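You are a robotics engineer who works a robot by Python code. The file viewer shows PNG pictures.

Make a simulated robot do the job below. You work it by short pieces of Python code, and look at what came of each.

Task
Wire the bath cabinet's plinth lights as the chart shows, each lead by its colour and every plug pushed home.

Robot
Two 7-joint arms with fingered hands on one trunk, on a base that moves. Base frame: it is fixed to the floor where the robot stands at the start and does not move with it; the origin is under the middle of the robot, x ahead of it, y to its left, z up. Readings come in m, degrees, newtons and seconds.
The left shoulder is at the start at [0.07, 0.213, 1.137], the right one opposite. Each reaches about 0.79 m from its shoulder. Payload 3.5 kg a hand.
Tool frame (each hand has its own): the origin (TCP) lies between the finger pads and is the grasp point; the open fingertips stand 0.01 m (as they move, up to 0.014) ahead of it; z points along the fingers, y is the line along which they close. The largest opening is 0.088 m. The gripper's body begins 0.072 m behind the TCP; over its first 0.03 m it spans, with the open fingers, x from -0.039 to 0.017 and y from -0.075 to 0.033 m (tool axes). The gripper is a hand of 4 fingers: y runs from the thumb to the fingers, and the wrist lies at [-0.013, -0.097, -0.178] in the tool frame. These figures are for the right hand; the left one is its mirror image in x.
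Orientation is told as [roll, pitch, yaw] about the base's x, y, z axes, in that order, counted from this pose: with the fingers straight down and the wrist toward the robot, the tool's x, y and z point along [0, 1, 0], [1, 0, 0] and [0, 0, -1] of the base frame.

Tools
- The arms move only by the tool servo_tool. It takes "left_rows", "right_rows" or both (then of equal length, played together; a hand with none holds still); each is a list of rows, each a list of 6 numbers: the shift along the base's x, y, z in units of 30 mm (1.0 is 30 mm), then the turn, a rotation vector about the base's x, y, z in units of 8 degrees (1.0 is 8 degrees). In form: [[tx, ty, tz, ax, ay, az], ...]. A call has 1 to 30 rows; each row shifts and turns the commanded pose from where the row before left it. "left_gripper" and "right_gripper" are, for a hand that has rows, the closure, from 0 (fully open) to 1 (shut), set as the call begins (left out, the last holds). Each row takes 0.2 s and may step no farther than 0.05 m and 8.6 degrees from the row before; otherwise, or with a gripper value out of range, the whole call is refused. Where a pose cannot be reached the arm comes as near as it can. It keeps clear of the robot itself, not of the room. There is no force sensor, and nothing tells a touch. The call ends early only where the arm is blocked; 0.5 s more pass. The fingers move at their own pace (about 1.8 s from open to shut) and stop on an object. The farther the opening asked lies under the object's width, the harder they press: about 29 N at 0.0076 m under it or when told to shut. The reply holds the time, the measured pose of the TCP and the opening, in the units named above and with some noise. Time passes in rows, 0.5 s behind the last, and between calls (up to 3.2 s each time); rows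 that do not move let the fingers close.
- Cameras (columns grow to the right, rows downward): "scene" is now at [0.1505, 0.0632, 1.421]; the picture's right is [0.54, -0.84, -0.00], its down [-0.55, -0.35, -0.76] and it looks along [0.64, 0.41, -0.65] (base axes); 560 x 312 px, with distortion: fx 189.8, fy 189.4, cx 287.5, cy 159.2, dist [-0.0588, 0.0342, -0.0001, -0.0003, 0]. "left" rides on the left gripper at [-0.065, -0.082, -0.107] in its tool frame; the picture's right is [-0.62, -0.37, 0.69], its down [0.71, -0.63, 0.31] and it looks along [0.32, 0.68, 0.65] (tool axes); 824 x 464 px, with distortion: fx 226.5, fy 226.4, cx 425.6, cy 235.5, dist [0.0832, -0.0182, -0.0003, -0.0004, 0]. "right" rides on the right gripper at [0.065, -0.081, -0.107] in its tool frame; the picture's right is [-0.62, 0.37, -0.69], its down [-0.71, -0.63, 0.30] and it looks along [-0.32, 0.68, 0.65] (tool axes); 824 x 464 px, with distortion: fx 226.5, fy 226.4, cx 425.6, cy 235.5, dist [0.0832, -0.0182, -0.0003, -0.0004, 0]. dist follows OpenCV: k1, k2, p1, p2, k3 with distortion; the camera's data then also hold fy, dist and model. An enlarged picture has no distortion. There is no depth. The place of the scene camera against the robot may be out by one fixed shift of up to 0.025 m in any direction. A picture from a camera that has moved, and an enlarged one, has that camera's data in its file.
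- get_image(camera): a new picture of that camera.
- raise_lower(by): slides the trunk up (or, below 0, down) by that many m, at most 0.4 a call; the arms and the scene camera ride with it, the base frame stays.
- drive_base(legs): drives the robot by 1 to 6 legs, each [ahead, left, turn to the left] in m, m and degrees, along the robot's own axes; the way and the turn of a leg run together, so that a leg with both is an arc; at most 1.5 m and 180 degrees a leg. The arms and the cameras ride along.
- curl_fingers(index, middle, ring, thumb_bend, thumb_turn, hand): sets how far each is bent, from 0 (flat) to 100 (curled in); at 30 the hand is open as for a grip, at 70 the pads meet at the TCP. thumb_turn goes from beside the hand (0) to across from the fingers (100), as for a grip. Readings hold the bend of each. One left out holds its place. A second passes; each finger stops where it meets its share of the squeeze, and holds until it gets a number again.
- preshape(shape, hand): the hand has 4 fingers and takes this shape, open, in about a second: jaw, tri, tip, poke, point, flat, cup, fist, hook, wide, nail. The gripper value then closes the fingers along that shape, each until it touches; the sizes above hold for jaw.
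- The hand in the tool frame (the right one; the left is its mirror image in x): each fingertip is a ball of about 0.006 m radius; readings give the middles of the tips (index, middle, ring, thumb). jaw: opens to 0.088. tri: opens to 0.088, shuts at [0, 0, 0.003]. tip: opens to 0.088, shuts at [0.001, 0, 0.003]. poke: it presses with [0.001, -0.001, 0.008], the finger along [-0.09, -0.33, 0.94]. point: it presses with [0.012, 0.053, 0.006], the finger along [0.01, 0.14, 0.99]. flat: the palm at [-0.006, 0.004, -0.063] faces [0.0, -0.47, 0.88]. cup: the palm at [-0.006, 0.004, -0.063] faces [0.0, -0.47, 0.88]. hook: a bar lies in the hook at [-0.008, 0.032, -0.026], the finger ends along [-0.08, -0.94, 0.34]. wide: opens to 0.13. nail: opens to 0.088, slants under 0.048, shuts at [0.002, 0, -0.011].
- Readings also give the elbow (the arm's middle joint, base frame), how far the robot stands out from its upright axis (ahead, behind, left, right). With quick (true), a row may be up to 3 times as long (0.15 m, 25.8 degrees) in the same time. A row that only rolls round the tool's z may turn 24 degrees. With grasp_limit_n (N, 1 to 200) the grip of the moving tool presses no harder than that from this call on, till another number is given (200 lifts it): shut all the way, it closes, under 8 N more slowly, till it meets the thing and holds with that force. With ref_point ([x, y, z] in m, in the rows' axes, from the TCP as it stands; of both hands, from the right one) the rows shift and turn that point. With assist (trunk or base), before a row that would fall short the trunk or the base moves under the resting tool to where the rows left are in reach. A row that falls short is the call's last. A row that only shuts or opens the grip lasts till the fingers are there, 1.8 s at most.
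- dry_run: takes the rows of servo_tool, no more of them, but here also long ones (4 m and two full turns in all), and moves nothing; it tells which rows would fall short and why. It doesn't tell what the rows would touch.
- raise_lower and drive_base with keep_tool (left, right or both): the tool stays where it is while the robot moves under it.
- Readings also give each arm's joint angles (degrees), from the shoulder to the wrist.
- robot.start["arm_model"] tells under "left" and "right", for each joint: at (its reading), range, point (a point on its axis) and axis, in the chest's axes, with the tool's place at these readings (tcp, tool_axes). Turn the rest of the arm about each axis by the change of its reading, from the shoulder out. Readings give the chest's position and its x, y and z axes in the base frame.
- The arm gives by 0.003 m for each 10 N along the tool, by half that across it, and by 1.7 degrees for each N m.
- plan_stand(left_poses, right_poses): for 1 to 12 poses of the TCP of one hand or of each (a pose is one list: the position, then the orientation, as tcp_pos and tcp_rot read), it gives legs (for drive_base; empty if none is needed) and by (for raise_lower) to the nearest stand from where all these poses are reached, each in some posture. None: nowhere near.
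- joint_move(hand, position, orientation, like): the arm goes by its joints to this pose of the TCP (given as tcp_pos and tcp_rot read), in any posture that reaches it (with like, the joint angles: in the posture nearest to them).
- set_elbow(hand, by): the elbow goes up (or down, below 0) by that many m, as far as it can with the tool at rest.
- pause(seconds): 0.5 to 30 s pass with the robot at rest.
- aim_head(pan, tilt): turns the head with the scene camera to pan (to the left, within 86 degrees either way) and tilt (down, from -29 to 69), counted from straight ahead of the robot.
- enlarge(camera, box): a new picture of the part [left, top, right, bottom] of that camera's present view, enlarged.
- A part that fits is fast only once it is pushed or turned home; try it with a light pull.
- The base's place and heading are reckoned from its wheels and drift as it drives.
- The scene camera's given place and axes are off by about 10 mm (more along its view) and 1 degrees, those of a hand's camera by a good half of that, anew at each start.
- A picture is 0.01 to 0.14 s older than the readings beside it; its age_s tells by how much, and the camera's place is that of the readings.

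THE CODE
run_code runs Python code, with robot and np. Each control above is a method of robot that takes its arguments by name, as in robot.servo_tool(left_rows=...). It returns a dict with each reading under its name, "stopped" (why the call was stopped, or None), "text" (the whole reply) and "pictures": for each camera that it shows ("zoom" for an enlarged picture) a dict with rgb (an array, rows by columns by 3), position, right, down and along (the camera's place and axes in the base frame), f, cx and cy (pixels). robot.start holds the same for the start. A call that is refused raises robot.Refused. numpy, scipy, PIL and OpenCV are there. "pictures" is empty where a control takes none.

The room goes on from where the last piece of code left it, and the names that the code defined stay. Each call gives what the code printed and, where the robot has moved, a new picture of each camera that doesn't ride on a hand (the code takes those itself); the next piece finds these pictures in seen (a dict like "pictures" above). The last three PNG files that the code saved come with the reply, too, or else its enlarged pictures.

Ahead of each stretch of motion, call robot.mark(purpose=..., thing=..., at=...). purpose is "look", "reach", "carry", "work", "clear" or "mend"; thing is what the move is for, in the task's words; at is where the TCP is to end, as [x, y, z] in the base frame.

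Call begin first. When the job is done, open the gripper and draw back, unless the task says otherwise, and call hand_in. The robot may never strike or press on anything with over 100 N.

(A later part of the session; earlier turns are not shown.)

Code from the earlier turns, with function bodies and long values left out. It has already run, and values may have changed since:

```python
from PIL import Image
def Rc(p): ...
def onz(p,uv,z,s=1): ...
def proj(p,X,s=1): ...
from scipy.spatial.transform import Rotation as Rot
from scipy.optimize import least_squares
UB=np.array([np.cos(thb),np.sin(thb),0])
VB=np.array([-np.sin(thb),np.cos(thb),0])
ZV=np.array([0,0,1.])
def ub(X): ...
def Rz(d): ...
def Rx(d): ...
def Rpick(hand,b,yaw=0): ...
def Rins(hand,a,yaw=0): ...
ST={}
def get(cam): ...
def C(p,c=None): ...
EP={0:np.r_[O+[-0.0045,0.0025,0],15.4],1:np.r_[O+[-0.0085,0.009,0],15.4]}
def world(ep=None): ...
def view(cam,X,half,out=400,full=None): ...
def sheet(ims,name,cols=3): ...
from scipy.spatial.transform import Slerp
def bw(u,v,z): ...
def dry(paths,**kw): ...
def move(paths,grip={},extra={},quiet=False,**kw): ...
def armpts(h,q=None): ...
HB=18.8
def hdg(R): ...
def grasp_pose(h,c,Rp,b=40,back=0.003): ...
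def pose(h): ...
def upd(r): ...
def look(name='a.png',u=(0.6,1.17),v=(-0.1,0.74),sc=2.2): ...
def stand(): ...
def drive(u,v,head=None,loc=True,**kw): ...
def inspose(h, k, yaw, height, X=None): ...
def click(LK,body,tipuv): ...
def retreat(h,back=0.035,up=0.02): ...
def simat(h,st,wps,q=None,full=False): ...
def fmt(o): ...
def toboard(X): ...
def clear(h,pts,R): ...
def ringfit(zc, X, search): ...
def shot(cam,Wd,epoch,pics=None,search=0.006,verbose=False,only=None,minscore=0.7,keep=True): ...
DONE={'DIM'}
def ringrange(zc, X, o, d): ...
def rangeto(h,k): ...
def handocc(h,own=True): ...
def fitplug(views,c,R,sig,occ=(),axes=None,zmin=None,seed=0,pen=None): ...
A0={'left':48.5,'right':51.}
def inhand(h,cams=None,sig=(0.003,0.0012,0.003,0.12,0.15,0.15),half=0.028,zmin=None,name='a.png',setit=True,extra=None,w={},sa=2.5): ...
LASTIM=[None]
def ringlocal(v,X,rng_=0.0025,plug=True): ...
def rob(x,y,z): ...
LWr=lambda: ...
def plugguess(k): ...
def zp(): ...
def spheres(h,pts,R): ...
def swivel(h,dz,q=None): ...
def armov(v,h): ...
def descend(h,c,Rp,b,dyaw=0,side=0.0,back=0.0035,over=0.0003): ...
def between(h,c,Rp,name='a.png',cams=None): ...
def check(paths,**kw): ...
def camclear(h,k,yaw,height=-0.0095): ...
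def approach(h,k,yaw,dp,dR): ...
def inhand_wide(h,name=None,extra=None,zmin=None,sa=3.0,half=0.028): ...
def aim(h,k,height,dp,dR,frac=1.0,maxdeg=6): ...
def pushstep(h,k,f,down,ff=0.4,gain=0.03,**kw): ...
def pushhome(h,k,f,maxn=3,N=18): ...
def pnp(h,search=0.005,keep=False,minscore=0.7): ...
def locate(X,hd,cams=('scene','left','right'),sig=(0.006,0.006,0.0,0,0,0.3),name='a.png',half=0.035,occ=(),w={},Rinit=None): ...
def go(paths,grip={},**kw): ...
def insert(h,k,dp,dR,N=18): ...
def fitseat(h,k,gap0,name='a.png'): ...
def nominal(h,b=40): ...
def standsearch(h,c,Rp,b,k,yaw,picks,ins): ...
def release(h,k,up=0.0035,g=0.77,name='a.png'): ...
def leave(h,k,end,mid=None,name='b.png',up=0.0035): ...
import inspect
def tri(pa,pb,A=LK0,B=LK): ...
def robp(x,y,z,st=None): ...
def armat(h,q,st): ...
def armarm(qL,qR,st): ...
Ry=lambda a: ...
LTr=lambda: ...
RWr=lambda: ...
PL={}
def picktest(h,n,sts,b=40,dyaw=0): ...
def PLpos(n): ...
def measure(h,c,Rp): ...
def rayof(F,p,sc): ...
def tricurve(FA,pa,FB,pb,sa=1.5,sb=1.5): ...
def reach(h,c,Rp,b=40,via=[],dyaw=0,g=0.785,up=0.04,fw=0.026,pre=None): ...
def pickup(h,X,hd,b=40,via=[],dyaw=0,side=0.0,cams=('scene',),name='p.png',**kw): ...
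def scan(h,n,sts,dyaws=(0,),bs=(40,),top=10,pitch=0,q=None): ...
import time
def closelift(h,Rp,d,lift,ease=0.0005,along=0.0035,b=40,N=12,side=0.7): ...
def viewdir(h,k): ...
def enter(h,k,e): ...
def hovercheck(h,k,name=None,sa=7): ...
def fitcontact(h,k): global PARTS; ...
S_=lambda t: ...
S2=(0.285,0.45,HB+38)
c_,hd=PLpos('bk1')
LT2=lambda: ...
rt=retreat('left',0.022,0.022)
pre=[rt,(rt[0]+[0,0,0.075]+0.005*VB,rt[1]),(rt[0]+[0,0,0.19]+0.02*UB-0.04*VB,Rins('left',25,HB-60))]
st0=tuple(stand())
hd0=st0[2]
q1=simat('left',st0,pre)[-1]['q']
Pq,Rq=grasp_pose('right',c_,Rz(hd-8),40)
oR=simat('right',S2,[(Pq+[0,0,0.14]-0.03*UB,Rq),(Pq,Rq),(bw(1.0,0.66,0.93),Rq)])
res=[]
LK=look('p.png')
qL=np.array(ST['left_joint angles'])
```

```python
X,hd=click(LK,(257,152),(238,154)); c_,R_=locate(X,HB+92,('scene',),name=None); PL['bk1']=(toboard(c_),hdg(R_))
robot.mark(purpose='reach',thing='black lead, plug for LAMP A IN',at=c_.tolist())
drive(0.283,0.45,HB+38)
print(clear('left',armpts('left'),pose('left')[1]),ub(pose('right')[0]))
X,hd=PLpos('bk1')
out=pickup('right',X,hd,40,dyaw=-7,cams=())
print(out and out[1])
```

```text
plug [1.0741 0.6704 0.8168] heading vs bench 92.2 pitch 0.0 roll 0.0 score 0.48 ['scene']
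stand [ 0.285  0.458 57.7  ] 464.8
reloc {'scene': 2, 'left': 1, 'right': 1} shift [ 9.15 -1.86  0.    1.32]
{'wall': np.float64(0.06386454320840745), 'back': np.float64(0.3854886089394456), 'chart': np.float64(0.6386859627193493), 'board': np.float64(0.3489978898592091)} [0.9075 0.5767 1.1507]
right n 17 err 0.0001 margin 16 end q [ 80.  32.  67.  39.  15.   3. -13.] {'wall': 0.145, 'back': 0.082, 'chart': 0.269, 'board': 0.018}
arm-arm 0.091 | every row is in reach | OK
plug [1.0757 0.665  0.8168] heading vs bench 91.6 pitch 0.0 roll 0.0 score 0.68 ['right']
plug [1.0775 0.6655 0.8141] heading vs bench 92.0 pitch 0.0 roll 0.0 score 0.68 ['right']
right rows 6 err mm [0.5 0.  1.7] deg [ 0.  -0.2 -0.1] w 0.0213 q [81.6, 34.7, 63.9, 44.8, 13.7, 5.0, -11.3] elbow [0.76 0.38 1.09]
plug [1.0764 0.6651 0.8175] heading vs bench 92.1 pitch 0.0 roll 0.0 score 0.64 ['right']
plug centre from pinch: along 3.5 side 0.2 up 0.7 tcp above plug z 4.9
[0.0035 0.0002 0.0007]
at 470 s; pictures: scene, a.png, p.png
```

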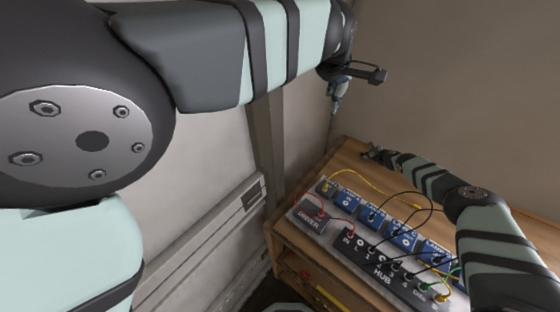

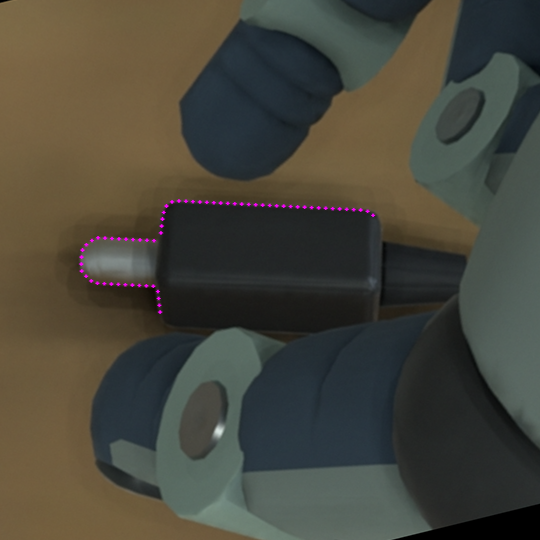

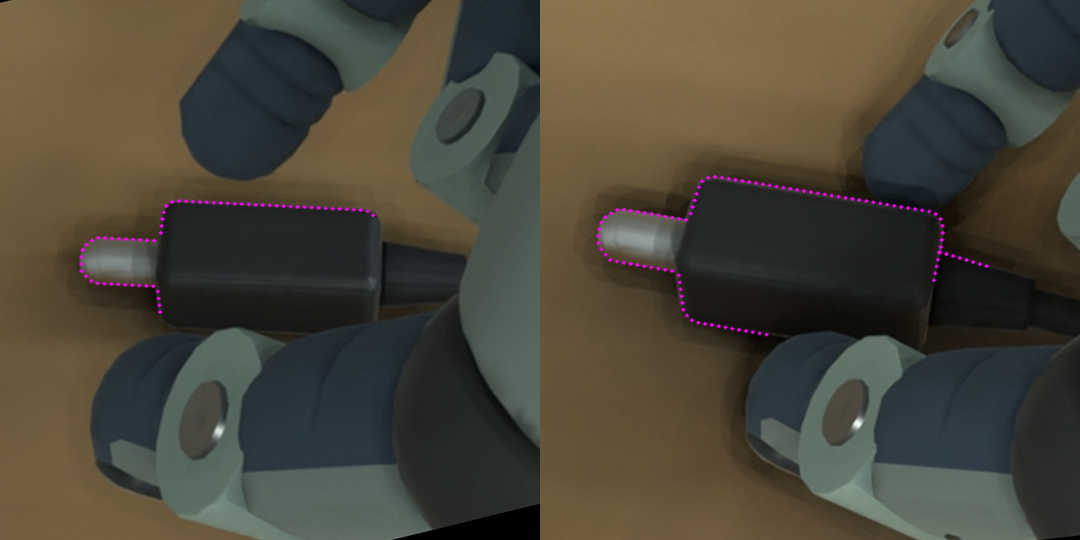

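```python
R3_,d=out; nominal('right',40)
robot.mark(purpose='carry',thing='black lead, plug for LAMP A IN',at=inspose('right','A',78,0.03)[0].tolist())
ok=closelift('right',R3_,d,0.055*ZV+0.005*VB-0.03*UB,ease=-0.0002); print(ok,ST['right_width'])
```

```text
right in hand c [ 1.9 -0.2  7.9] a 49.0 ytilt -3.0 roll -3.6 up 0.1 along 2.4 score 0.66
True 0.0065
at 473 s; pictures: scene, a.png
```

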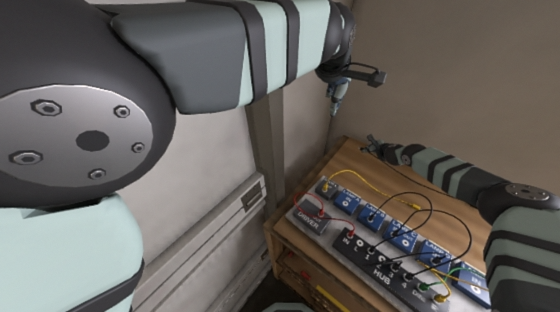

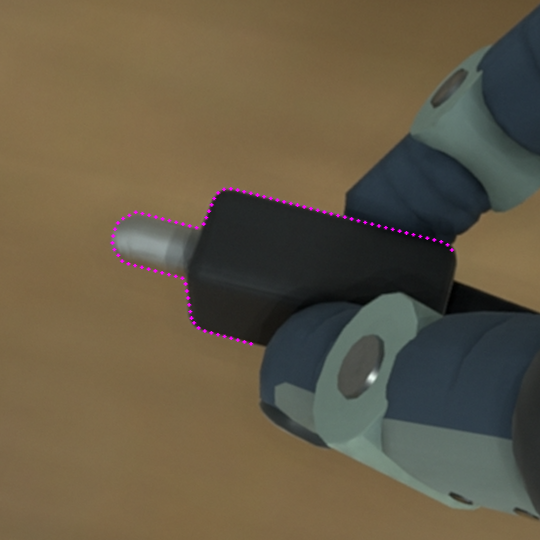

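```python
h='right'; k='A'; yaw=74
p,Rr=pose(h); Pi,Ri=inspose(h,k,yaw,0.025)
sl=Slerp([0,1],Rot.from_matrix([Rr,Ri])); S_=lambda t: sl(t).as_matrix()
go({h:[(bw(1.0,0.665,0.94),S_(0.15)),(bw(0.945,0.635,1.0),S_(0.45))]})
drive(0.21,0.45,HB+38)
def marks(v,name=None,sc=1):
    im=Image.fromarray(v['rgb']).resize((int(v['rgb'].shape[1]*sc),int(v['rgb'].shape[0]*sc)),Image.LANCZOS); from PIL import ImageDraw; d=ImageDraw.Draw(im)
    for k_,X_ in world().items():
        x,y=proj(v,X_[None])[0]*sc; d.line([x-5,y,x+5,y],fill=(255,0,255)); d.line([x,y-5,x,y+5],fill=(255,0,255))
    if name: im.save(name)
    return np.array(im)
VS=view('scene',bw(0.73,0.48,0.86),0.22,1000); marks(VS,'p.png')
f_=C(get('right')); marks(f_,'b.png',1.5);
```

```text
right n 10 err 0.0002 margin 35 end q [118.  48.  61. 100.  49.  30. -35.] {'wall': 0.14, 'back': 0.119, 'chart': 0.257, 'board': 0.082}
arm-arm 0.105 | every row is in reach | OK
stand [ 0.212  0.451 57.2  ] 477.4
reloc {'scene': 4, 'left': 0, 'right': 0} shift [-0.03 -5.95  0.   -1.76]
at 479 s; pictures: scene, p.png, b.png
```

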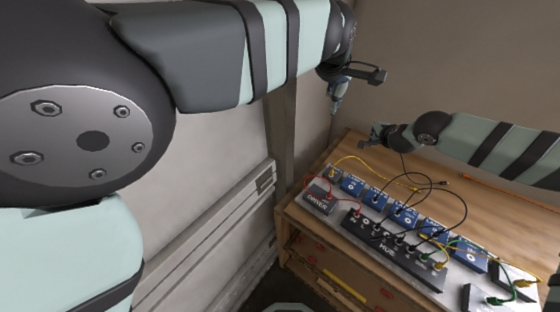

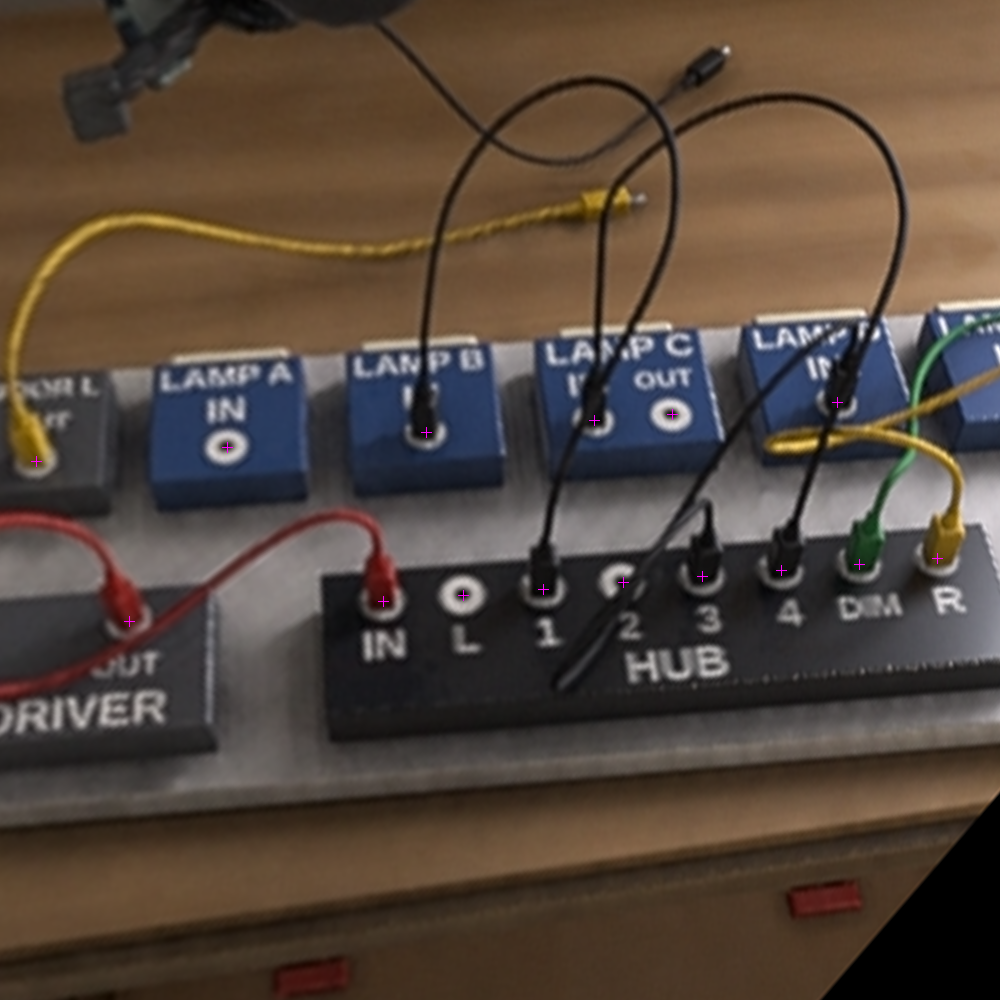

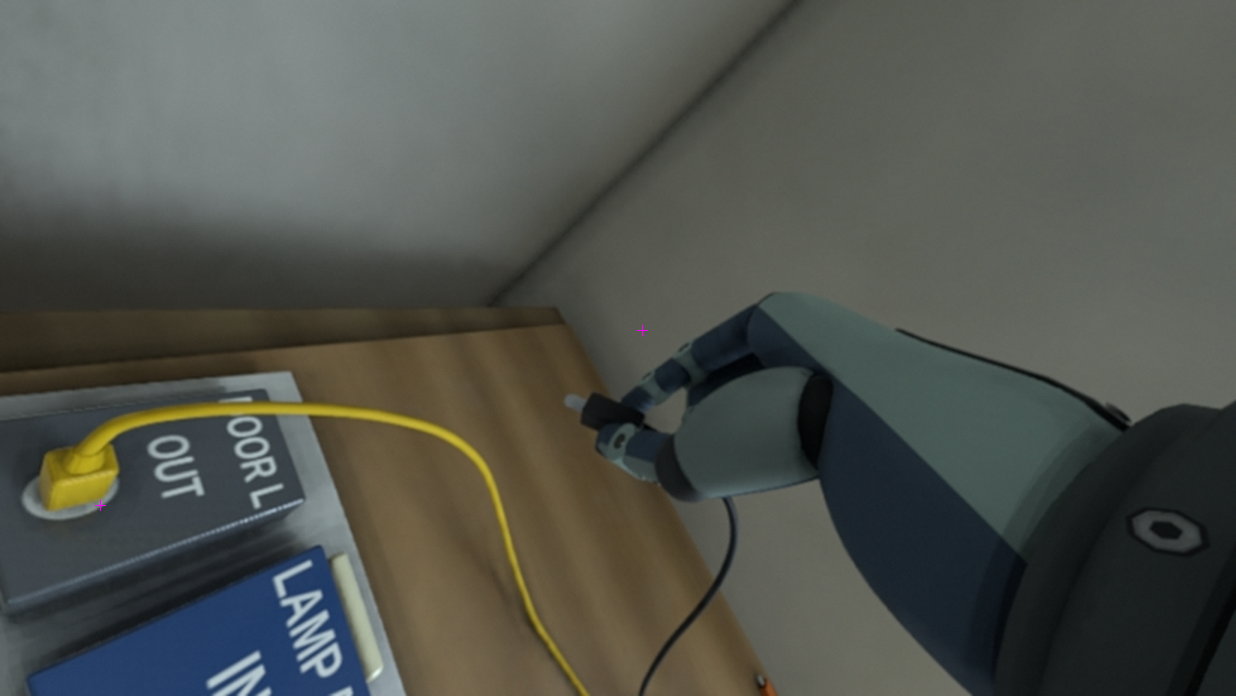

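```python
p,Rr=pose(h); Pi,Ri=inspose(h,k,yaw,0.025); print(ub(p))
path={h:[(Pi+0.07*ZV+0.03*UB+0.008*VB,Slerp([0,1],Rot.from_matrix([Rr,Ri]))(0.92).as_matrix()),(Pi,Ri,1.6)]}
if check(path):
    move(path)
    dp,dR,e=hovercheck(h,k,'p.png'); f_=C(get(h)); marks(f_,'b.png',1.5)
```

```text
[0.8736 0.6201 0.999 ]
right n 15 err 0.0002 margin 22 end q [115.  33.  46. 122.  54.  57. -60.] {'wall': 0.172, 'back': 0.294, 'chart': 0.266, 'board': 0.054}
arm-arm 0.072 | every row is in reach | OK
right rows 15 err mm [ 1.4 -2.7  1. ] deg [ 0.3  0.2 -0. ] w 0.008 q [115.9, 34.4, 46.3, 124.4, 55.5, 58.3, -59.1] elbow [0.67 0.36 1.23]
no rings
ring 0.11 [0.3 1.1 2. ] 0.992
right in hand c [ 3.5 -0.1  7.1] a 58.3 ytilt -1.3 roll -4.6 up 1.1 along 3.4 score 0.39
A pin tip - socket (u,v,z) mm [-4.4 -0.6 25.6] tilt [-8.5  4.6]
at 482 s; pictures: scene, p.png, b.png
```

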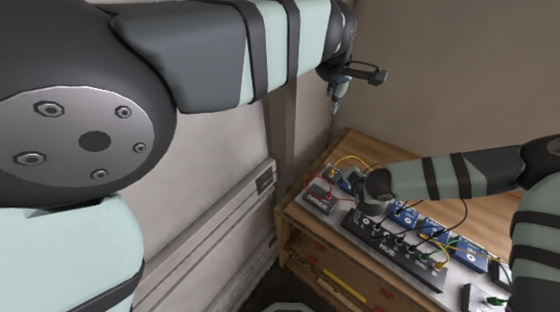

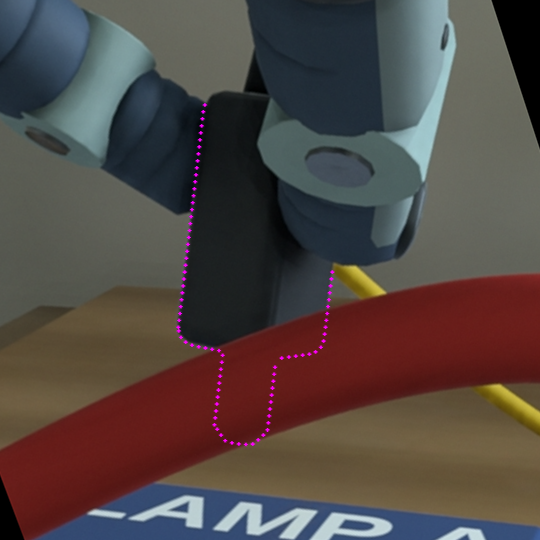

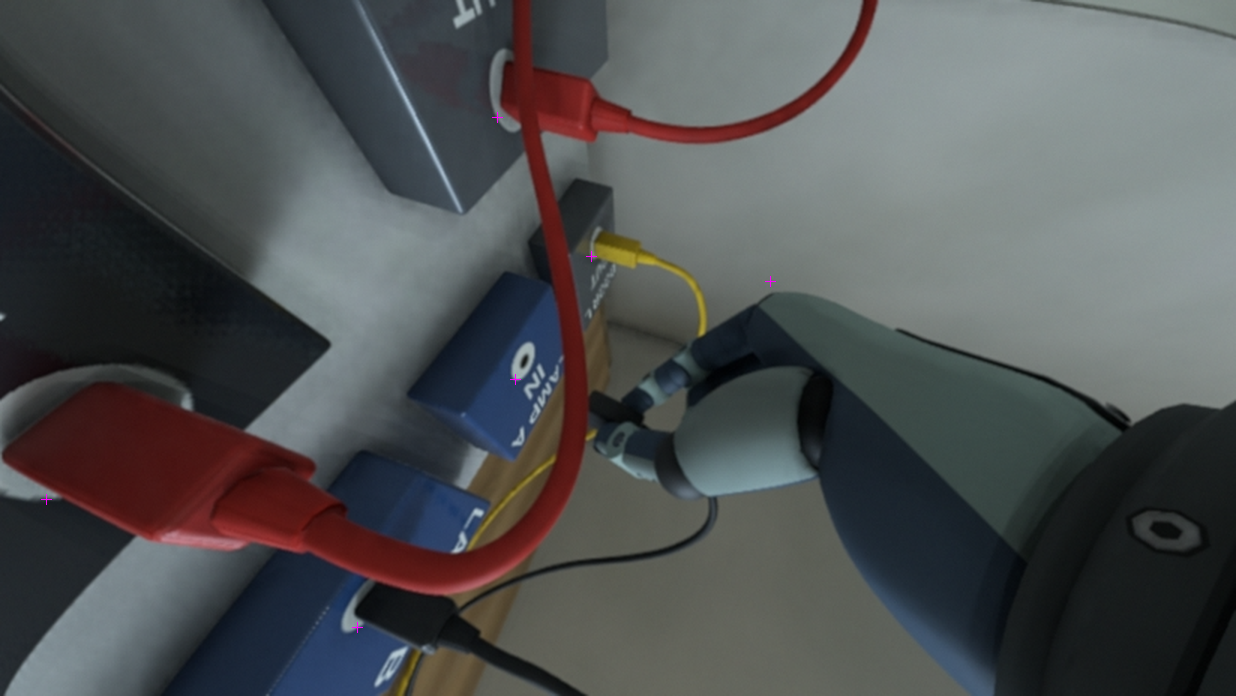

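```python
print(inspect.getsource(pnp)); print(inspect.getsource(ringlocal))
W_=world(); sh=[]
for k_,px in [('A',(523,360)),('driver',(507,90)),('doorL',(599,243)),('B',(362,608))]:
    d_=onz(f_,px,W_[k_][2],1.5)-W_[k_]; print(k_,(ub(d_)*1000).round(1)); sh.append(d_)
ep=max(EP); EP[ep]=EP[ep]+np.r_[sh[0][:2],0,0]
dp,dR,e=hovercheck(h,k,'p.png'); f_=C(get(h)); marks(f_,'b.png',1.5);
```

```text
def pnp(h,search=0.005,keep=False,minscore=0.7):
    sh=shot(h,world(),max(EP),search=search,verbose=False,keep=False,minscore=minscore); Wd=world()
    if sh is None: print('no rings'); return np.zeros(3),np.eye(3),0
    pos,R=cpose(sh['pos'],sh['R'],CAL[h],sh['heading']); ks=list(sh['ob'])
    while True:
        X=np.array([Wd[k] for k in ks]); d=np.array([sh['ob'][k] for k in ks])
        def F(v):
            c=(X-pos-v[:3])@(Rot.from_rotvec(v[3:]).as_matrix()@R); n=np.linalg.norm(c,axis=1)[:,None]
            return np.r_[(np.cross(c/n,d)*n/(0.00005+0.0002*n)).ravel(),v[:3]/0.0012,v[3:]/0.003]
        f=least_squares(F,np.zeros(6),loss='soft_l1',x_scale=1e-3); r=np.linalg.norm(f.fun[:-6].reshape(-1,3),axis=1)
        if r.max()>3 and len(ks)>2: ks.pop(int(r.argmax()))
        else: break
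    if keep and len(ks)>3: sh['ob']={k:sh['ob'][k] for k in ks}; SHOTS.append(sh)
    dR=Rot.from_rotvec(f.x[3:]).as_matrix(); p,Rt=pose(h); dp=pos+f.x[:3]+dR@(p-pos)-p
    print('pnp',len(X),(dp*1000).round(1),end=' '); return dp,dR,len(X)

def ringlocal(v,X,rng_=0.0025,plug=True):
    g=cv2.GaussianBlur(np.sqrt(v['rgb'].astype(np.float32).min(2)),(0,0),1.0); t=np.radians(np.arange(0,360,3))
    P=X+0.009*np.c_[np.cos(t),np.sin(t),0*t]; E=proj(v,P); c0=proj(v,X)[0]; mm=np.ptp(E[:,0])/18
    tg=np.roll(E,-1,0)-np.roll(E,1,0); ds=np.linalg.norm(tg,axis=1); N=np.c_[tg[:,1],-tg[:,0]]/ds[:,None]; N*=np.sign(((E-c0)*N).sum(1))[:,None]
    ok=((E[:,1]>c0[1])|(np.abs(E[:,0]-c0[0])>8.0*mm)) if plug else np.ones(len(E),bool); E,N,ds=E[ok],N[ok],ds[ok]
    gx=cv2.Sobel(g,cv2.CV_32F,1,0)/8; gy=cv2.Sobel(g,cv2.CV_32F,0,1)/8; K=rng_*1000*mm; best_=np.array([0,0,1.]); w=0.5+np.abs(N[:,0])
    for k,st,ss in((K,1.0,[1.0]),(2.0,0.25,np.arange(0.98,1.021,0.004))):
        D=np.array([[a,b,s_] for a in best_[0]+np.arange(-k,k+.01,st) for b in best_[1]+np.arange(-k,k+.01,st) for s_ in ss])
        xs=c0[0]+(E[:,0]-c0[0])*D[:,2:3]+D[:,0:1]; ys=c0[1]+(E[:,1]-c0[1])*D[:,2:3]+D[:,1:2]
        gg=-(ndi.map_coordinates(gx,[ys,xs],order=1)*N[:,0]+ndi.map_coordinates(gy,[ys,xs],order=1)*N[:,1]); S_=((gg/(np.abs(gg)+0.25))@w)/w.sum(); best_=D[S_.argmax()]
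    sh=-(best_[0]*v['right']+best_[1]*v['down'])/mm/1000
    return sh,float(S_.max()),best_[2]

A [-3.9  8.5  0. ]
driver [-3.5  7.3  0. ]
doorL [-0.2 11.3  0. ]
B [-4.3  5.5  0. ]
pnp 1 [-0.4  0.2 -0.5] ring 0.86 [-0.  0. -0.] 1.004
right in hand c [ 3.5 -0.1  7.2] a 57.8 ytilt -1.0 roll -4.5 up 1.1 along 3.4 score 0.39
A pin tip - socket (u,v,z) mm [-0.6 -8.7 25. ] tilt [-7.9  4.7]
at 482 s; pictures: p.png, b.png
```

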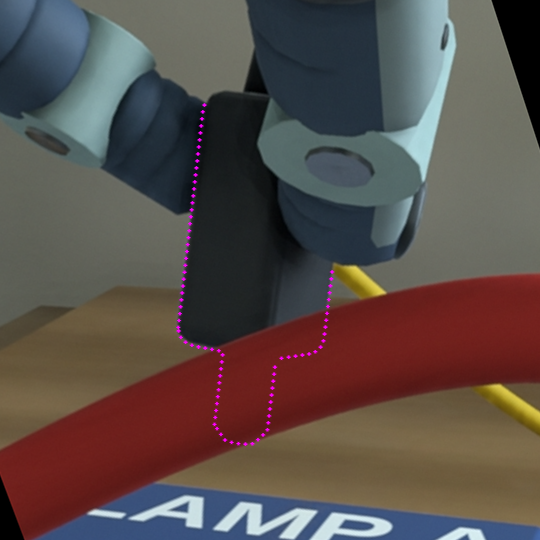

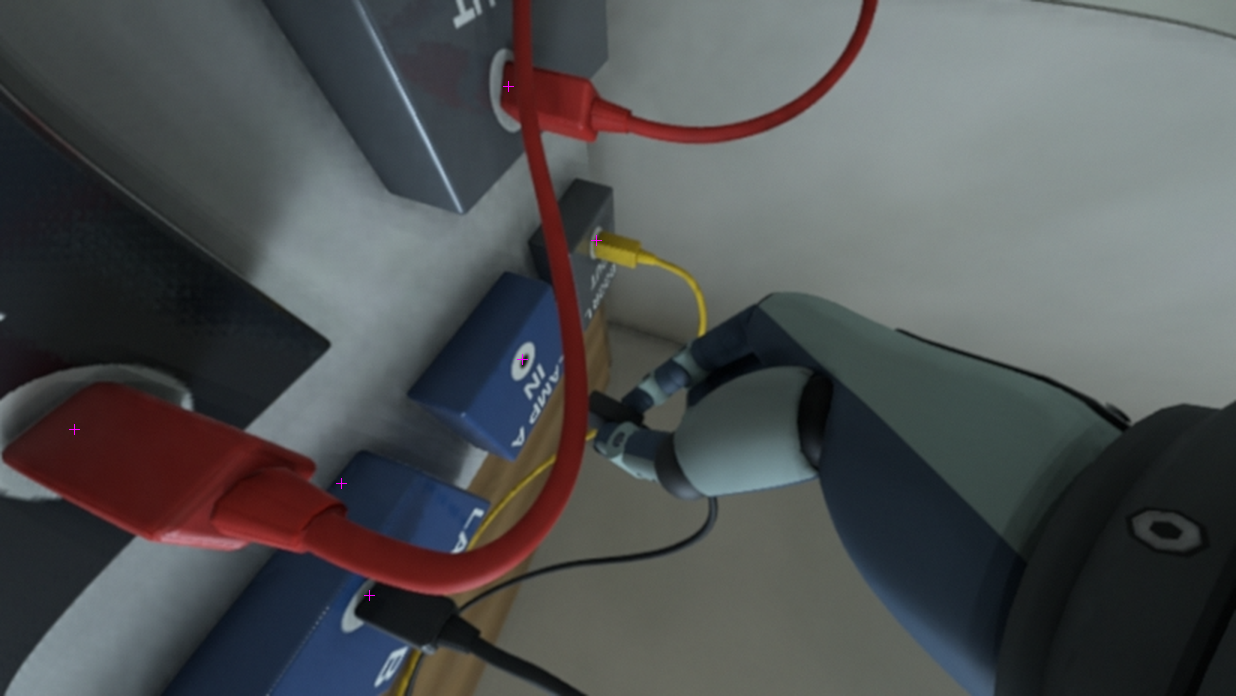

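```python
if 'pnp_old' not in globals(): pnp_old=pnp
def ringobs(h,maxd=0.24,rng_=0.0045,minsc=0.55,dp0=np.zeros(3)):
    full=C(get(h)); ob={}
    for k_,X_ in world().items():
        c=(X_-dp0-full['position'])@Rc(full); dist=np.linalg.norm(c)
        if c[2]<0.35*dist or dist>maxd: continue
        x,y=proj(full,(X_-dp0)[None])[0]
        if not(25<x<full['rgb'].shape[1]-25 and 25<y<full['rgb'].shape[0]-25): continue
        v=view(h,X_-dp0+[0,0,0.002],0.018,400,full=full)
        if v is None: continue
        sh,sc,scl=ringlocal(v,X_-dp0,rng_=rng_,plug=k_ in DONE or k_ in BUSY)
        if sc>minsc: d=X_-dp0-sh-v['position']; ob[k_]=(d/np.linalg.norm(d),sc,scl*np.linalg.norm(d)**-1)
    return full,ob
BUSY=set()
def pnp(h,search=0.005,keep=False,minscore=0.7,verbose=False):
    full,ob=ringobs(h); Wd=world(); pos=full['position']
    if not ob: print('no rings'); return np.zeros(3),np.eye(3),0
    ks=list(ob)
    while True:
        X=np.array([Wd[k] for k in ks]); d=np.array([ob[k][0] for k in ks]); sg=np.array([2.0 if (k in DONE or k in BUSY) else 1.0 for k in ks])[:,None]
        rr=np.array([1.014/ob[k][2] for k in ks]); wr=np.array([0.0 if (k in DONE or k in BUSY) else 1/0.0012 for k in ks])
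        def F(v):
            c=(X-pos-v[:3])@Rot.from_rotvec(v[3:]).as_matrix(); n=np.linalg.norm(c,axis=1)[:,None]
            return np.r_[(np.cross(c/n,d)*n/(0.00005+0.001*n)/sg).ravel(),(n[:,0]-rr)*wr,v[:3]/[0.003,0.003,0.0016],v[3:]/[0.003,0.003,0.008]]
        f=least_squares(F,np.zeros(6),loss='soft_l1',x_scale=1e-3); r=np.linalg.norm(f.fun[:3*len(ks)].reshape(-1,3),axis=1)
        if r.max()>3 and len(ks)>2: ks.pop(int(r.argmax()))
        else: break
    dR=Rot.from_rotvec(f.x[3:]).as_matrix(); p,Rt=pose(h); dp=pos+f.x[:3]+dR@(p-pos)-p
    if verbose: print({k:(round(ob[k][1],2)) for k in ob},ks,r.round(1),np.degrees(f.x[3:]).round(2))
    print('pnp',len(X),(dp*1000).round(1),end=' '); return dp,dR,len(X)
t0=time.time(); pnp('right',verbose=True); print(time.time()-t0)
dp,dR,e=hovercheck(h,k,'p.png')
```

```text
{'doorL': 0.77, 'A': 0.87, 'driver': 0.76, 'IN': 0.81} ['doorL', 'A', 'driver', 'IN'] [0.2 0.3 0.1 0.3] [0.   0.01 0.11]
pnp 4 [-1.6 -0.8  0.2] 8.406136989593506
pnp 4 [-1.6 -0.8  0.2] ring 0.87 [-0.  0. -0.] 1.016
right in hand c [ 3.5 -0.1  7.1] a 57.9 ytilt -1.2 roll -5.1 up 1.2 along 3.4 score 0.38
A pin tip - socket (u,v,z) mm [-2.1 -9.3 25.8] tilt [-8.1  4.6]
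at 482 s; pictures: p.png
```

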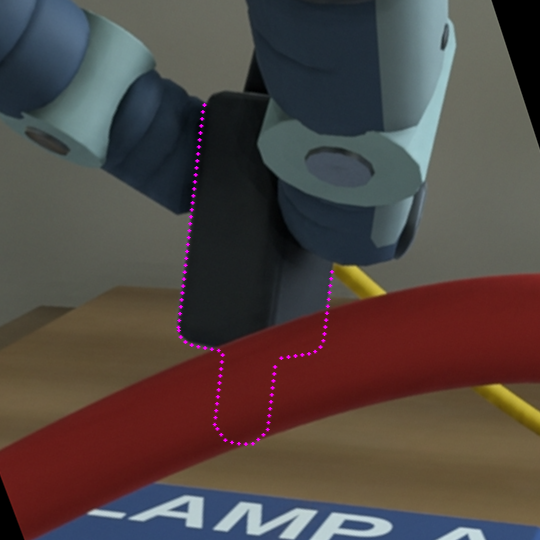

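```python
robot.mark(purpose='work',thing='plug into LAMP A IN',at=inspose(h,k,yaw,-0.0095)[0].tolist())
move({h:[aim(h,k,0.008,dp,dR,0.5,4.5)]},vmax=0.015,wmax=4,quiet=True)
A0[h]=54; dp,dR,e=hovercheck(h,k); X=world()[k]; sheet([LASTIM[0],view(h,X-dp+[0,0,0.008],0.012,540),view('left',X+[0,0,0.02],0.035,540)],'p.png',3)
```

```text
pnp 3 [ 0.4 -0.4  0.6] ring 0.85 [-0.   0.  -0.1] 1.016
right in hand c [2.8 0.1 7.8] a 54.6 ytilt 0.9 roll -3.5 up 0.4 along 3.1 score 0.67
A pin tip - socket (u,v,z) mm [2.3 0.9 8.4] tilt [-0.7  3.2]
at 483 s; pictures: scene, p.png
```

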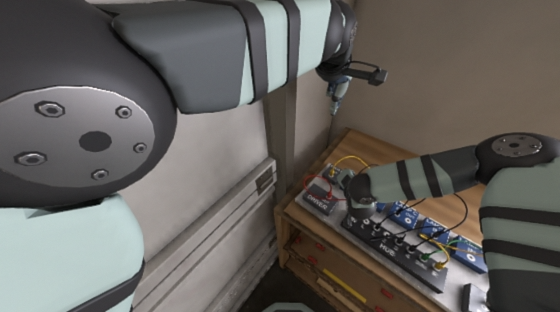

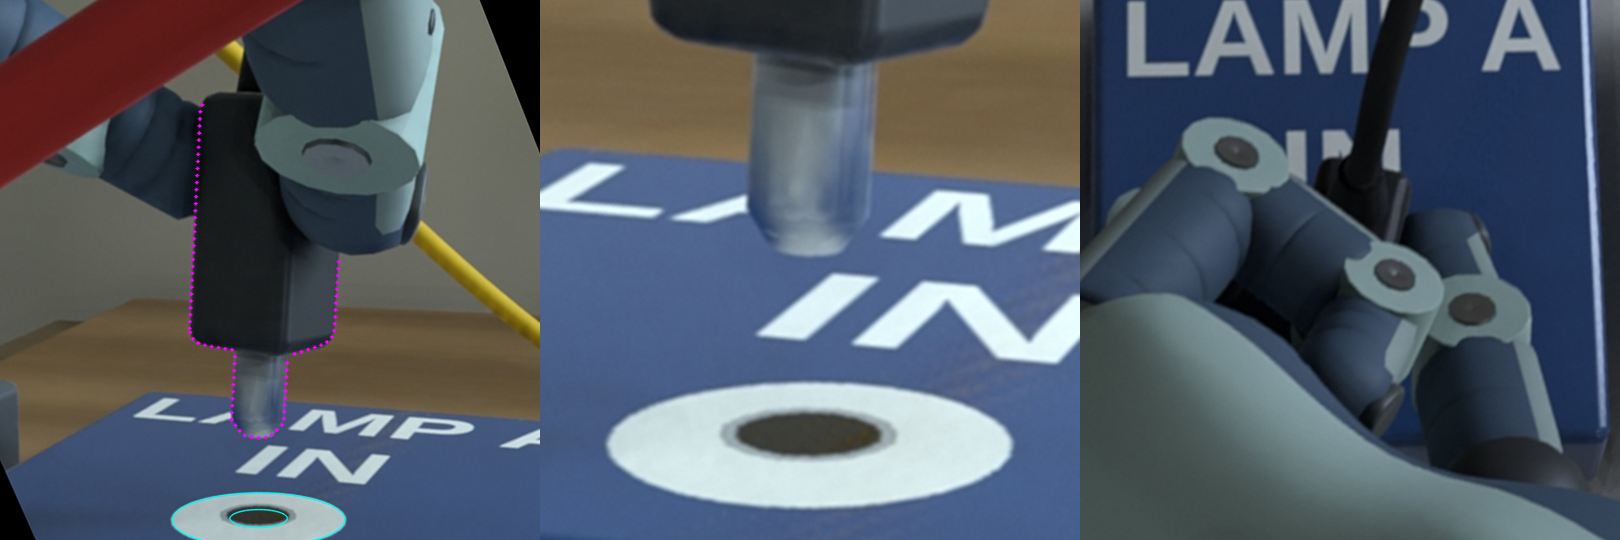

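```python
def enter(h,k,e,bias=0.0017):
    e=e-bias*viewdir(h,k); BUSY.add(k)
    rows=[np.r_[(-e*[1,1,0]-(e[2]-0.002)*ZV*0.999)/0.03,0,0,0].tolist()]+[[0,0,-0.0026/0.03,0,0,0]]*2
    upd(robot.servo_tool(**{h+'_rows':rows})); return fitseat(h,k,0.007,name=None)
f=enter(h,k,e); ims=[f['im']]
if f['gap']<0.0084 and f['score']>0.55 and np.linalg.norm(f['lean'])<0.12: ims.append(view(h,X-dp+[0,0,0.004],0.009,540))
sheet(ims,'p.png',len(ims))
```

```text
pnp 4 [-0.5  0.3  0.3] A gap 8.3 mm lean [ 3.2 -1.9] tcp [-2.   0.6 26.9] inh [ 2.5 -0.7  6.3] score 0.64 ring 0.79 [-0.1  0.1 -0.1] 1.012
at 484 s; pictures: scene, p.png
```

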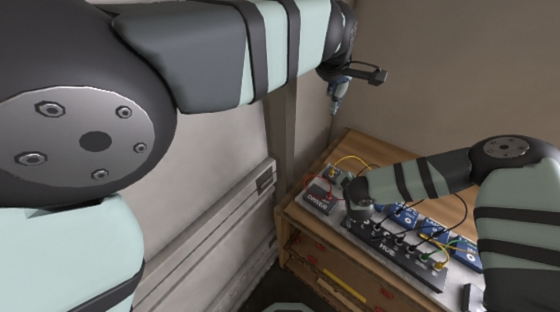

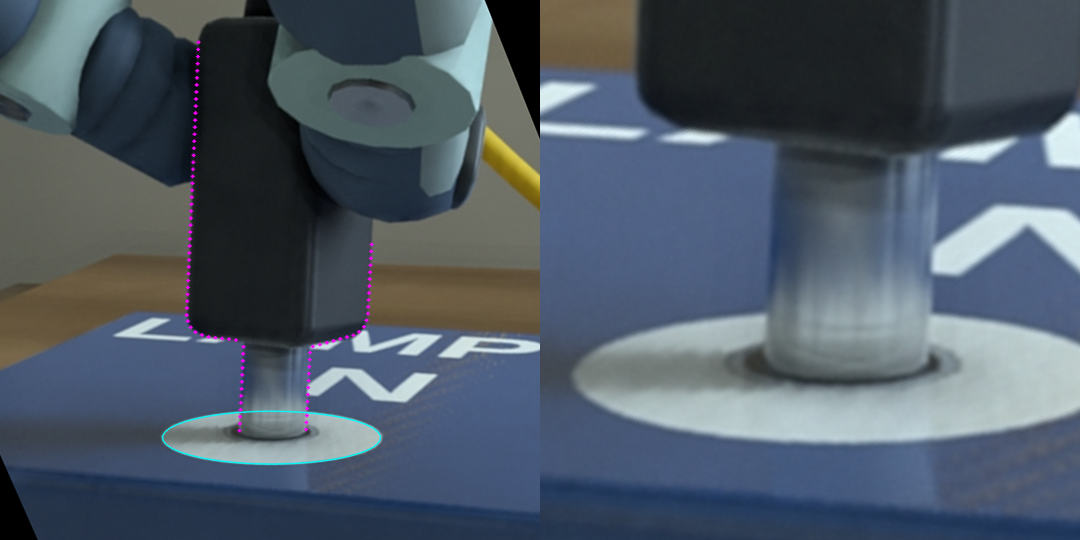

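```python
vd=viewdir(h,k); l=f['lean']; f['lean']=l-(l@vd)*vd+0.09*vd
f,ims=pushhome(h,k,f,maxn=3)
if 0.0007<f['gap']<0.002: f=pushstep(h,k,f,0.002,ff=0.2,gain=0.015); ims.append(f['im'])
sheet(ims,'p.png',len(ims)); print({a:f[a] for a in('gap','lean','score')},ub(C(get(h))['position']-X))
```

```text
step [-2.3 -0.2 -6.5]
pnp 3 [ 1.6 -0.8 -1.2] A gap 5.5 mm lean [-0.6  2.9] tcp [-4.9  2.  22.8] inh [0.8 0.2 6.4] score 0.65 ring 0.77 [0.  0.  0.1] 1.008
  step [ 0.  -2.6 -3.7]
pnp 3 [ 0.4  2.  -0.7] A gap 1.7 mm lean [-0.2  0. ] tcp [-4.5  0.4 19.3] inh [1.3 0.6 6.5] score 0.69 ring 0.72 [-0.   0.1 -0. ] 1.008
  step [-0.2 -1.2 -3. ]
pnp 3 [0.3 0.  0.8] A gap 0.7 mm lean [-0.8 -0.9] tcp [-5.  -0.2 18.2] inh [1.1 1.  6.5] score 0.69 ring 0.72 [-0.  -0.  -0.1] 1.008
  step [-0.  -0.2 -2. ]
pnp 3 [ 0.4 -0.   0.4] A gap 0.5 mm lean [-0.2  0. ] tcp [-5.2 -0.2 17.4] inh [0.4 1.4 6.4] score 0.68 ring 0.70 [ 0.  -0.  -0.1] 1.008
{'gap': np.float64(0.0005101620363572312), 'lean': array([-0.0038, -0.0006,  0.    ]), 'score': 0.68} [-0.1449 -0.0433  0.0246]
at 487 s; pictures: scene
```

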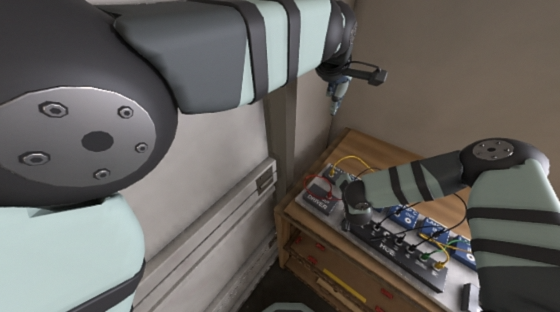

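```python
rt=retreat('right',0.018,0.024)
leave('right','A',RWr(),mid=[(rt[0]+[0,0,0.07],rt[1]),(bw(0.81,0.57,1.07),Rins('right',22,HB+60))],up=0.0045)
LK=look('p.png')
```

```text
pnp 3 [-0.3  0.2 -0. ] A gap 0.4 mm lean [0.4 1.1] tcp [-5.  -0.1 15.2] inh [-1.2  1.7  5. ] score 0.72 ring 0.70 [-0.  0. -0.] 1.008
right n 16 err 0.0002 margin 1 end q [135.  46.  72.  79.  75. -13. -65.] {'wall': 0.163, 'back': 0.313, 'chart': 0.277, 'board': 0.011}
arm-arm 0.04 | every row is in reach | OK
at 492 s; pictures: scene, b.png, p.png
```

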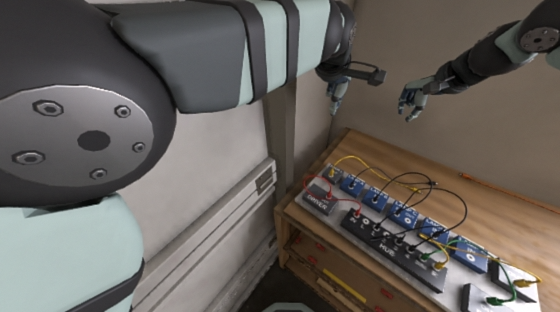

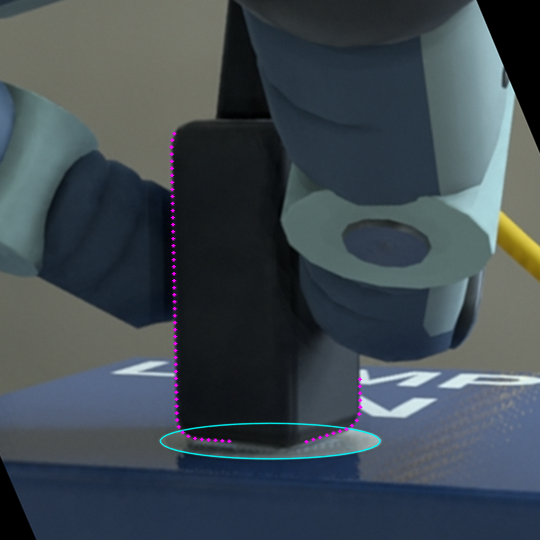

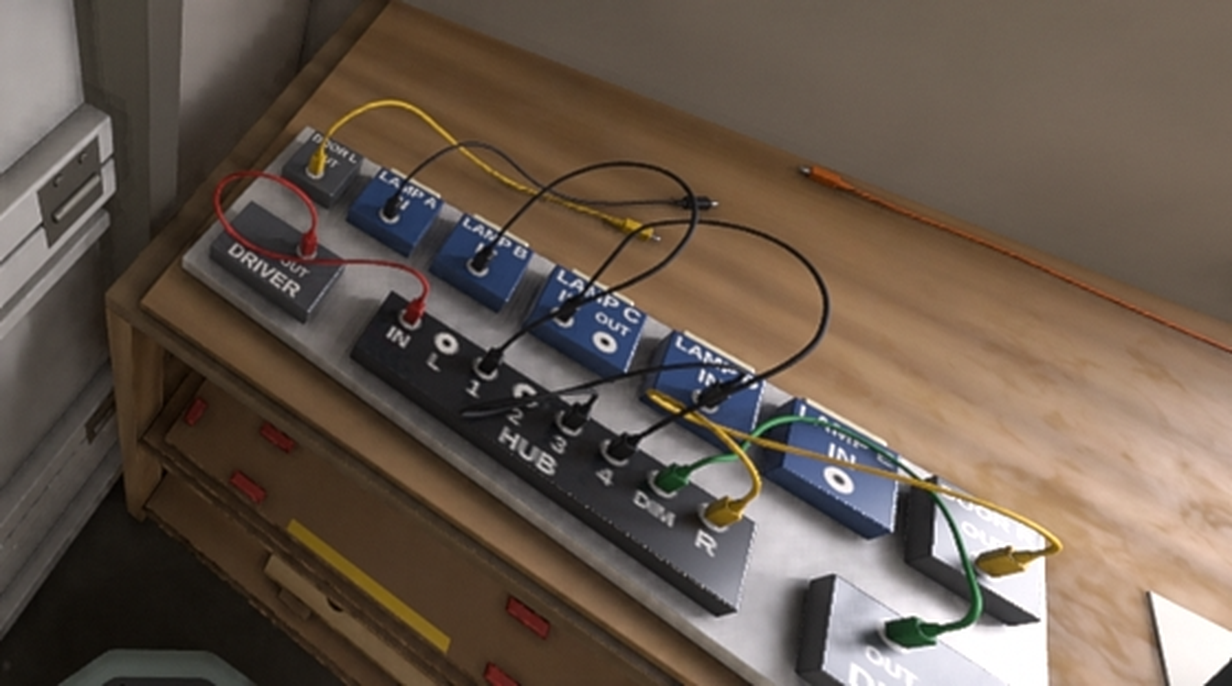

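```python
X,hd=click(LK,(700,203),(719,203)); c_,R_=locate(X,hd,('right',),name=None); PL['bk1R']=(toboard(c_),hdg(R_)); ims=[LASTIM[0]]
X,hd=click(LK,(822,176),(801,171)); c_,R_=locate(X,HB+91,('scene',),name=None); PL['org']=(toboard(c_),hdg(R_)); ims.append(LASTIM[0]); sheet(ims,'p.png',2)
qL=np.array(ST['left_joint angles']); nominal('right',40); hd=hdg(R_)
for st in [(0.285,0.36,HB+42),(0.285,0.34,HB+45),(0.285,0.33,HB+40),(0.285,0.36,HB+48)]:
  for dy in (-20,-27):
    Pq,Rq=grasp_pose('right',c_,Rz(hd+dy),40)
    o=simat('right',st,[(bw(1.0,0.33,1.1),Rpick('right',25,HB+5)),(Pq+[0,0,0.13]-0.04*UB,Rq),(Pq,Rq),(bw(1.03,0.32,0.98),Rq)]); print(np.round(np.array(st)-[0,0,HB],2),dy,fmt(o[1:]),'back %.3f'%o[2]['back'],o[2]['q'].round(),'left wall %.2f'%clear('left',*armat('left',qL,st))['wall'])
for S3 in [(0.19,0.36,HB+42),(0.17,0.36,HB+42),(0.19,0.36,HB+32),(0.20,0.40,HB+30)]:
    o2=simat('right',S3,[(bw(0.88,0.36,1.1),Rins('right',10,HB+45)),inspose('right','Cout',83,0.10),inspose('right','Cout',83,-0.015)],o[-1]['q']); print(np.round(np.array(S3)-[0,0,HB],2),fmt(o2),o2[-1]['q'].round(),[round(float(armarm(qL,r['q'],S3)),3) for r in o2])
for yaw in (78,83,88): print(camclear('right','Cout',yaw))
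```

```text
plug [1.0294 0.3538 0.8168] heading vs bench -38.2 pitch 0.0 roll 0.0 score 0.27 ['right']
plug [1.1567 0.2479 0.8168] heading vs bench 90.9 pitch 0.0 roll 0.0 score 0.56 ['scene']
[ 0.28  0.36 42.  ] -20 m41 q4= 68 w0.47 c0.06 b0.15 ez1.16 | m27 q4= 29 w0.51 c0.06 b0.02 ez1.08 | m23 q4= 97 w0.47 c0.05 b0.03 ez1.14 back 0.013 [ 75.  59.  44.  29. -10. -17.   6.] left wall 0.14
[ 0.28  0.36 42.  ] -27 m39 q4= 72 w0.47 c0.06 b0.15 ez1.16 | m39 q4= 41 w0.51 c0.06 b0.02 ez1.10 | m26 q4=100 w0.46 c0.05 b0.03 ez1.15 back 0.019 [84. 61. 37. 41. -3. -6.  8.] left wall 0.14
[ 0.28  0.34 45.  ] -20 m33 q4= 70 w0.47 c0.04 b0.15 ez1.15 | m34 q4= 36 w0.52 c0.04 b0.02 ez1.09 | m15 q4= 98 w0.47 c0.03 b0.03 ez1.12 back 0.013 [ 80.  63.  36.  36. -11. -12.   9.] left wall 0.14
[ 0.28  0.34 45.  ] -27 m31 q4= 74 w0.47 c0.04 b0.15 ez1.15 | m43 q4= 45 w0.52 c0.04 b0.02 ez1.11 | m17 q4=101 w0.46 c0.03 b0.03 ez1.14 back 0.019 [89. 64. 32. 45. -4. -3. 10.] left wall 0.14
[ 0.28  0.33 40.  ] -20 m51 q4= 68 w0.47 c0.05 b0.15 ez1.17 | m29 q4= 31 w0.55 c0.05 b0.02 ez1.08 | m39 q4= 97 w0.47 c0.04 b0.03 ez1.17 back 0.013 [ 77.  55.  48.  31.  -3. -14.   1.] left wall 0.18
[ 0.28  0.33 40.  ] -27 m49 q4= 72 w0.47 c0.05 b0.15 ez1.17 | m39 q4= 41 w0.54 c0.05 b0.02 ez1.10 | m39 q4= 99 w0.46 c0.05 b0.03 ez1.18 back 0.019 [83. 57. 44. 41.  2. -4.  4.] left wall 0.18
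[ 0.28  0.36 48.  ] -20 m 5 q4= 66 w0.47 c0.03 b0.15 ez1.10 | FAIL51 q4= 60 w0.49 c0.03 b0.02 ez1.08 | FAIL42 q4= 98 w0.47 c0.02 b0.03 ez1.08 back 0.013 [169. 100. -10.  60.  13.  -3. -36.] left wall 0.09
[ 0.28  0.36 48.  ] -27 m 5 q4= 71 w0.47 c0.03 b0.15 ez1.08 | FAIL48 q4= 61 w0.49 c0.03 b0.02 ez1.08 | FAIL39 q4=101 w0.46 c0.02 b0.03 ez1.09 back 0.019 [169. 101.  -7.  61.  16.   5. -33.] left wall 0.09
[ 0.19  0.36 42.  ] m12 q4= 86 w0.43 c0.09 b0.16 ez1.26 | m 4 q4=140 w0.38 c0.13 b0.13 ez1.16 | m11 q4=133 w0.38 c0.12 b0.02 ez1.14 [ 120.   83.   23.  133.   -7.   50. -150.] [0.233, 0.22, 0.285]
[ 0.17  0.36 42.  ] m16 q4= 80 w0.43 c0.11 b0.15 ez1.27 | m 8 q4=136 w0.38 c0.15 b0.13 ez1.16 | m15 q4=129 w0.38 c0.13 b0.02 ez1.15 [ 123.   82.   22.  129.   -4.   47. -146.] [0.245, 0.223, 0.285]
[ 0.19  0.36 32.  ] m27 q4= 80 w0.43 c0.04 b0.15 ez1.30 | m11 q4=133 w0.38 c0.19 b0.13 ez1.25 | m17 q4=127 w0.38 c0.13 b0.02 ez1.18 [ 112.   60.   32.  127.   -4.   50. -134.] [0.155, 0.16, 0.261]
[ 0.2  0.4 30. ] m26 q4= 83 w0.43 c0.06 b0.15 ez1.29 | m 7 q4=137 w0.38 c0.18 b0.13 ez1.22 | m14 q4=130 w0.38 c0.14 b0.02 ez1.16 [ 111.   68.   32.  130.   -8.   47. -145.] [0.169, 0.183, 0.275]
yaw 78 cam (board) [-0.095 -0.077  0.041] clear 0.024 plugs 0.031
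yaw 83 cam (board) [-0.089 -0.09   0.041] clear 0.024 plugs 0.025
yaw 88 cam (board) [-0.082 -0.102  0.041] clear 0.024 plugs 0.021
at 492 s; pictures: p.png
```

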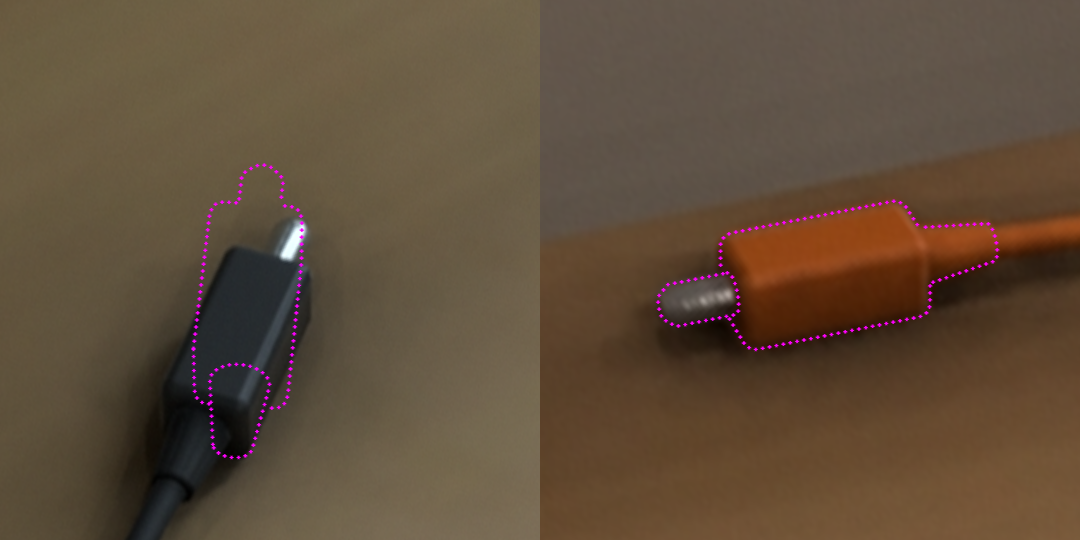

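```python
off=ub(world()['4'])[:2]-[0.673,0.363]; print('drift',off)
c_,hd=PLpos('org')
robot.mark(purpose='reach',thing='orange lead, plug for LAMP C OUT',at=c_.tolist())
drive(0.283+min(off[0],0.002),0.34+off[1],HB+40,loc=False)
c_,hd=PLpos('org'); c_,R_=locate(c_,hd,('scene',),name=None); print(clear('left',armpts('left'),pose('left')[1]))
cm,Rm=reach('right',c_-0.003*UB+0.004*VB,R_,40,via=[(bw(1.0,0.33,1.1),Rpick('right',25,HB+5))],dyaw=-24,pre=[0.13*ZV-0.04*UB],up=0.04,fw=0.026)
f_=C(get('right')); Image.fromarray(f_['rgb']).resize((1648,928),Image.LANCZOS).save('b.png'); sheet([LASTIM[0]],'p.png',1)
```

```text
drift [0.0017 0.0108]
stand [ 0.282  0.349 58.5  ] 493.4
plug [1.1577 0.2454 0.8168] heading vs bench 91.3 pitch 0.0 roll 0.0 score 0.56 ['scene']
{'wall': np.float64(0.16834545194199962), 'back': np.float64(0.391466433556931), 'chart': np.float64(0.5427176247500177), 'board': np.float64(0.3474392657064401)}
right n 21 err 0.0001 margin 18 end q [ 81.  57.  45.  36.  -2. -10.   3.] {'wall': 0.325, 'back': 0.019, 'chart': 0.052, 'board': 0.018}
arm-arm 0.094 | every row is in reach | OK
plug [1.1532 0.2484 0.8168] heading vs bench 88.0 pitch 0.0 roll 0.0 score 0.34 ['right']
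plug [1.1483 0.2577 0.8168] heading vs bench 90.9 pitch 0.0 roll 0.0 score 0.72 ['right']
plug [1.1488 0.2577 0.8161] heading vs bench 91.0 pitch 0.0 roll 0.0 score 0.72 ['right']
at 499 s; pictures: scene, a.png, b.png, p.png
```

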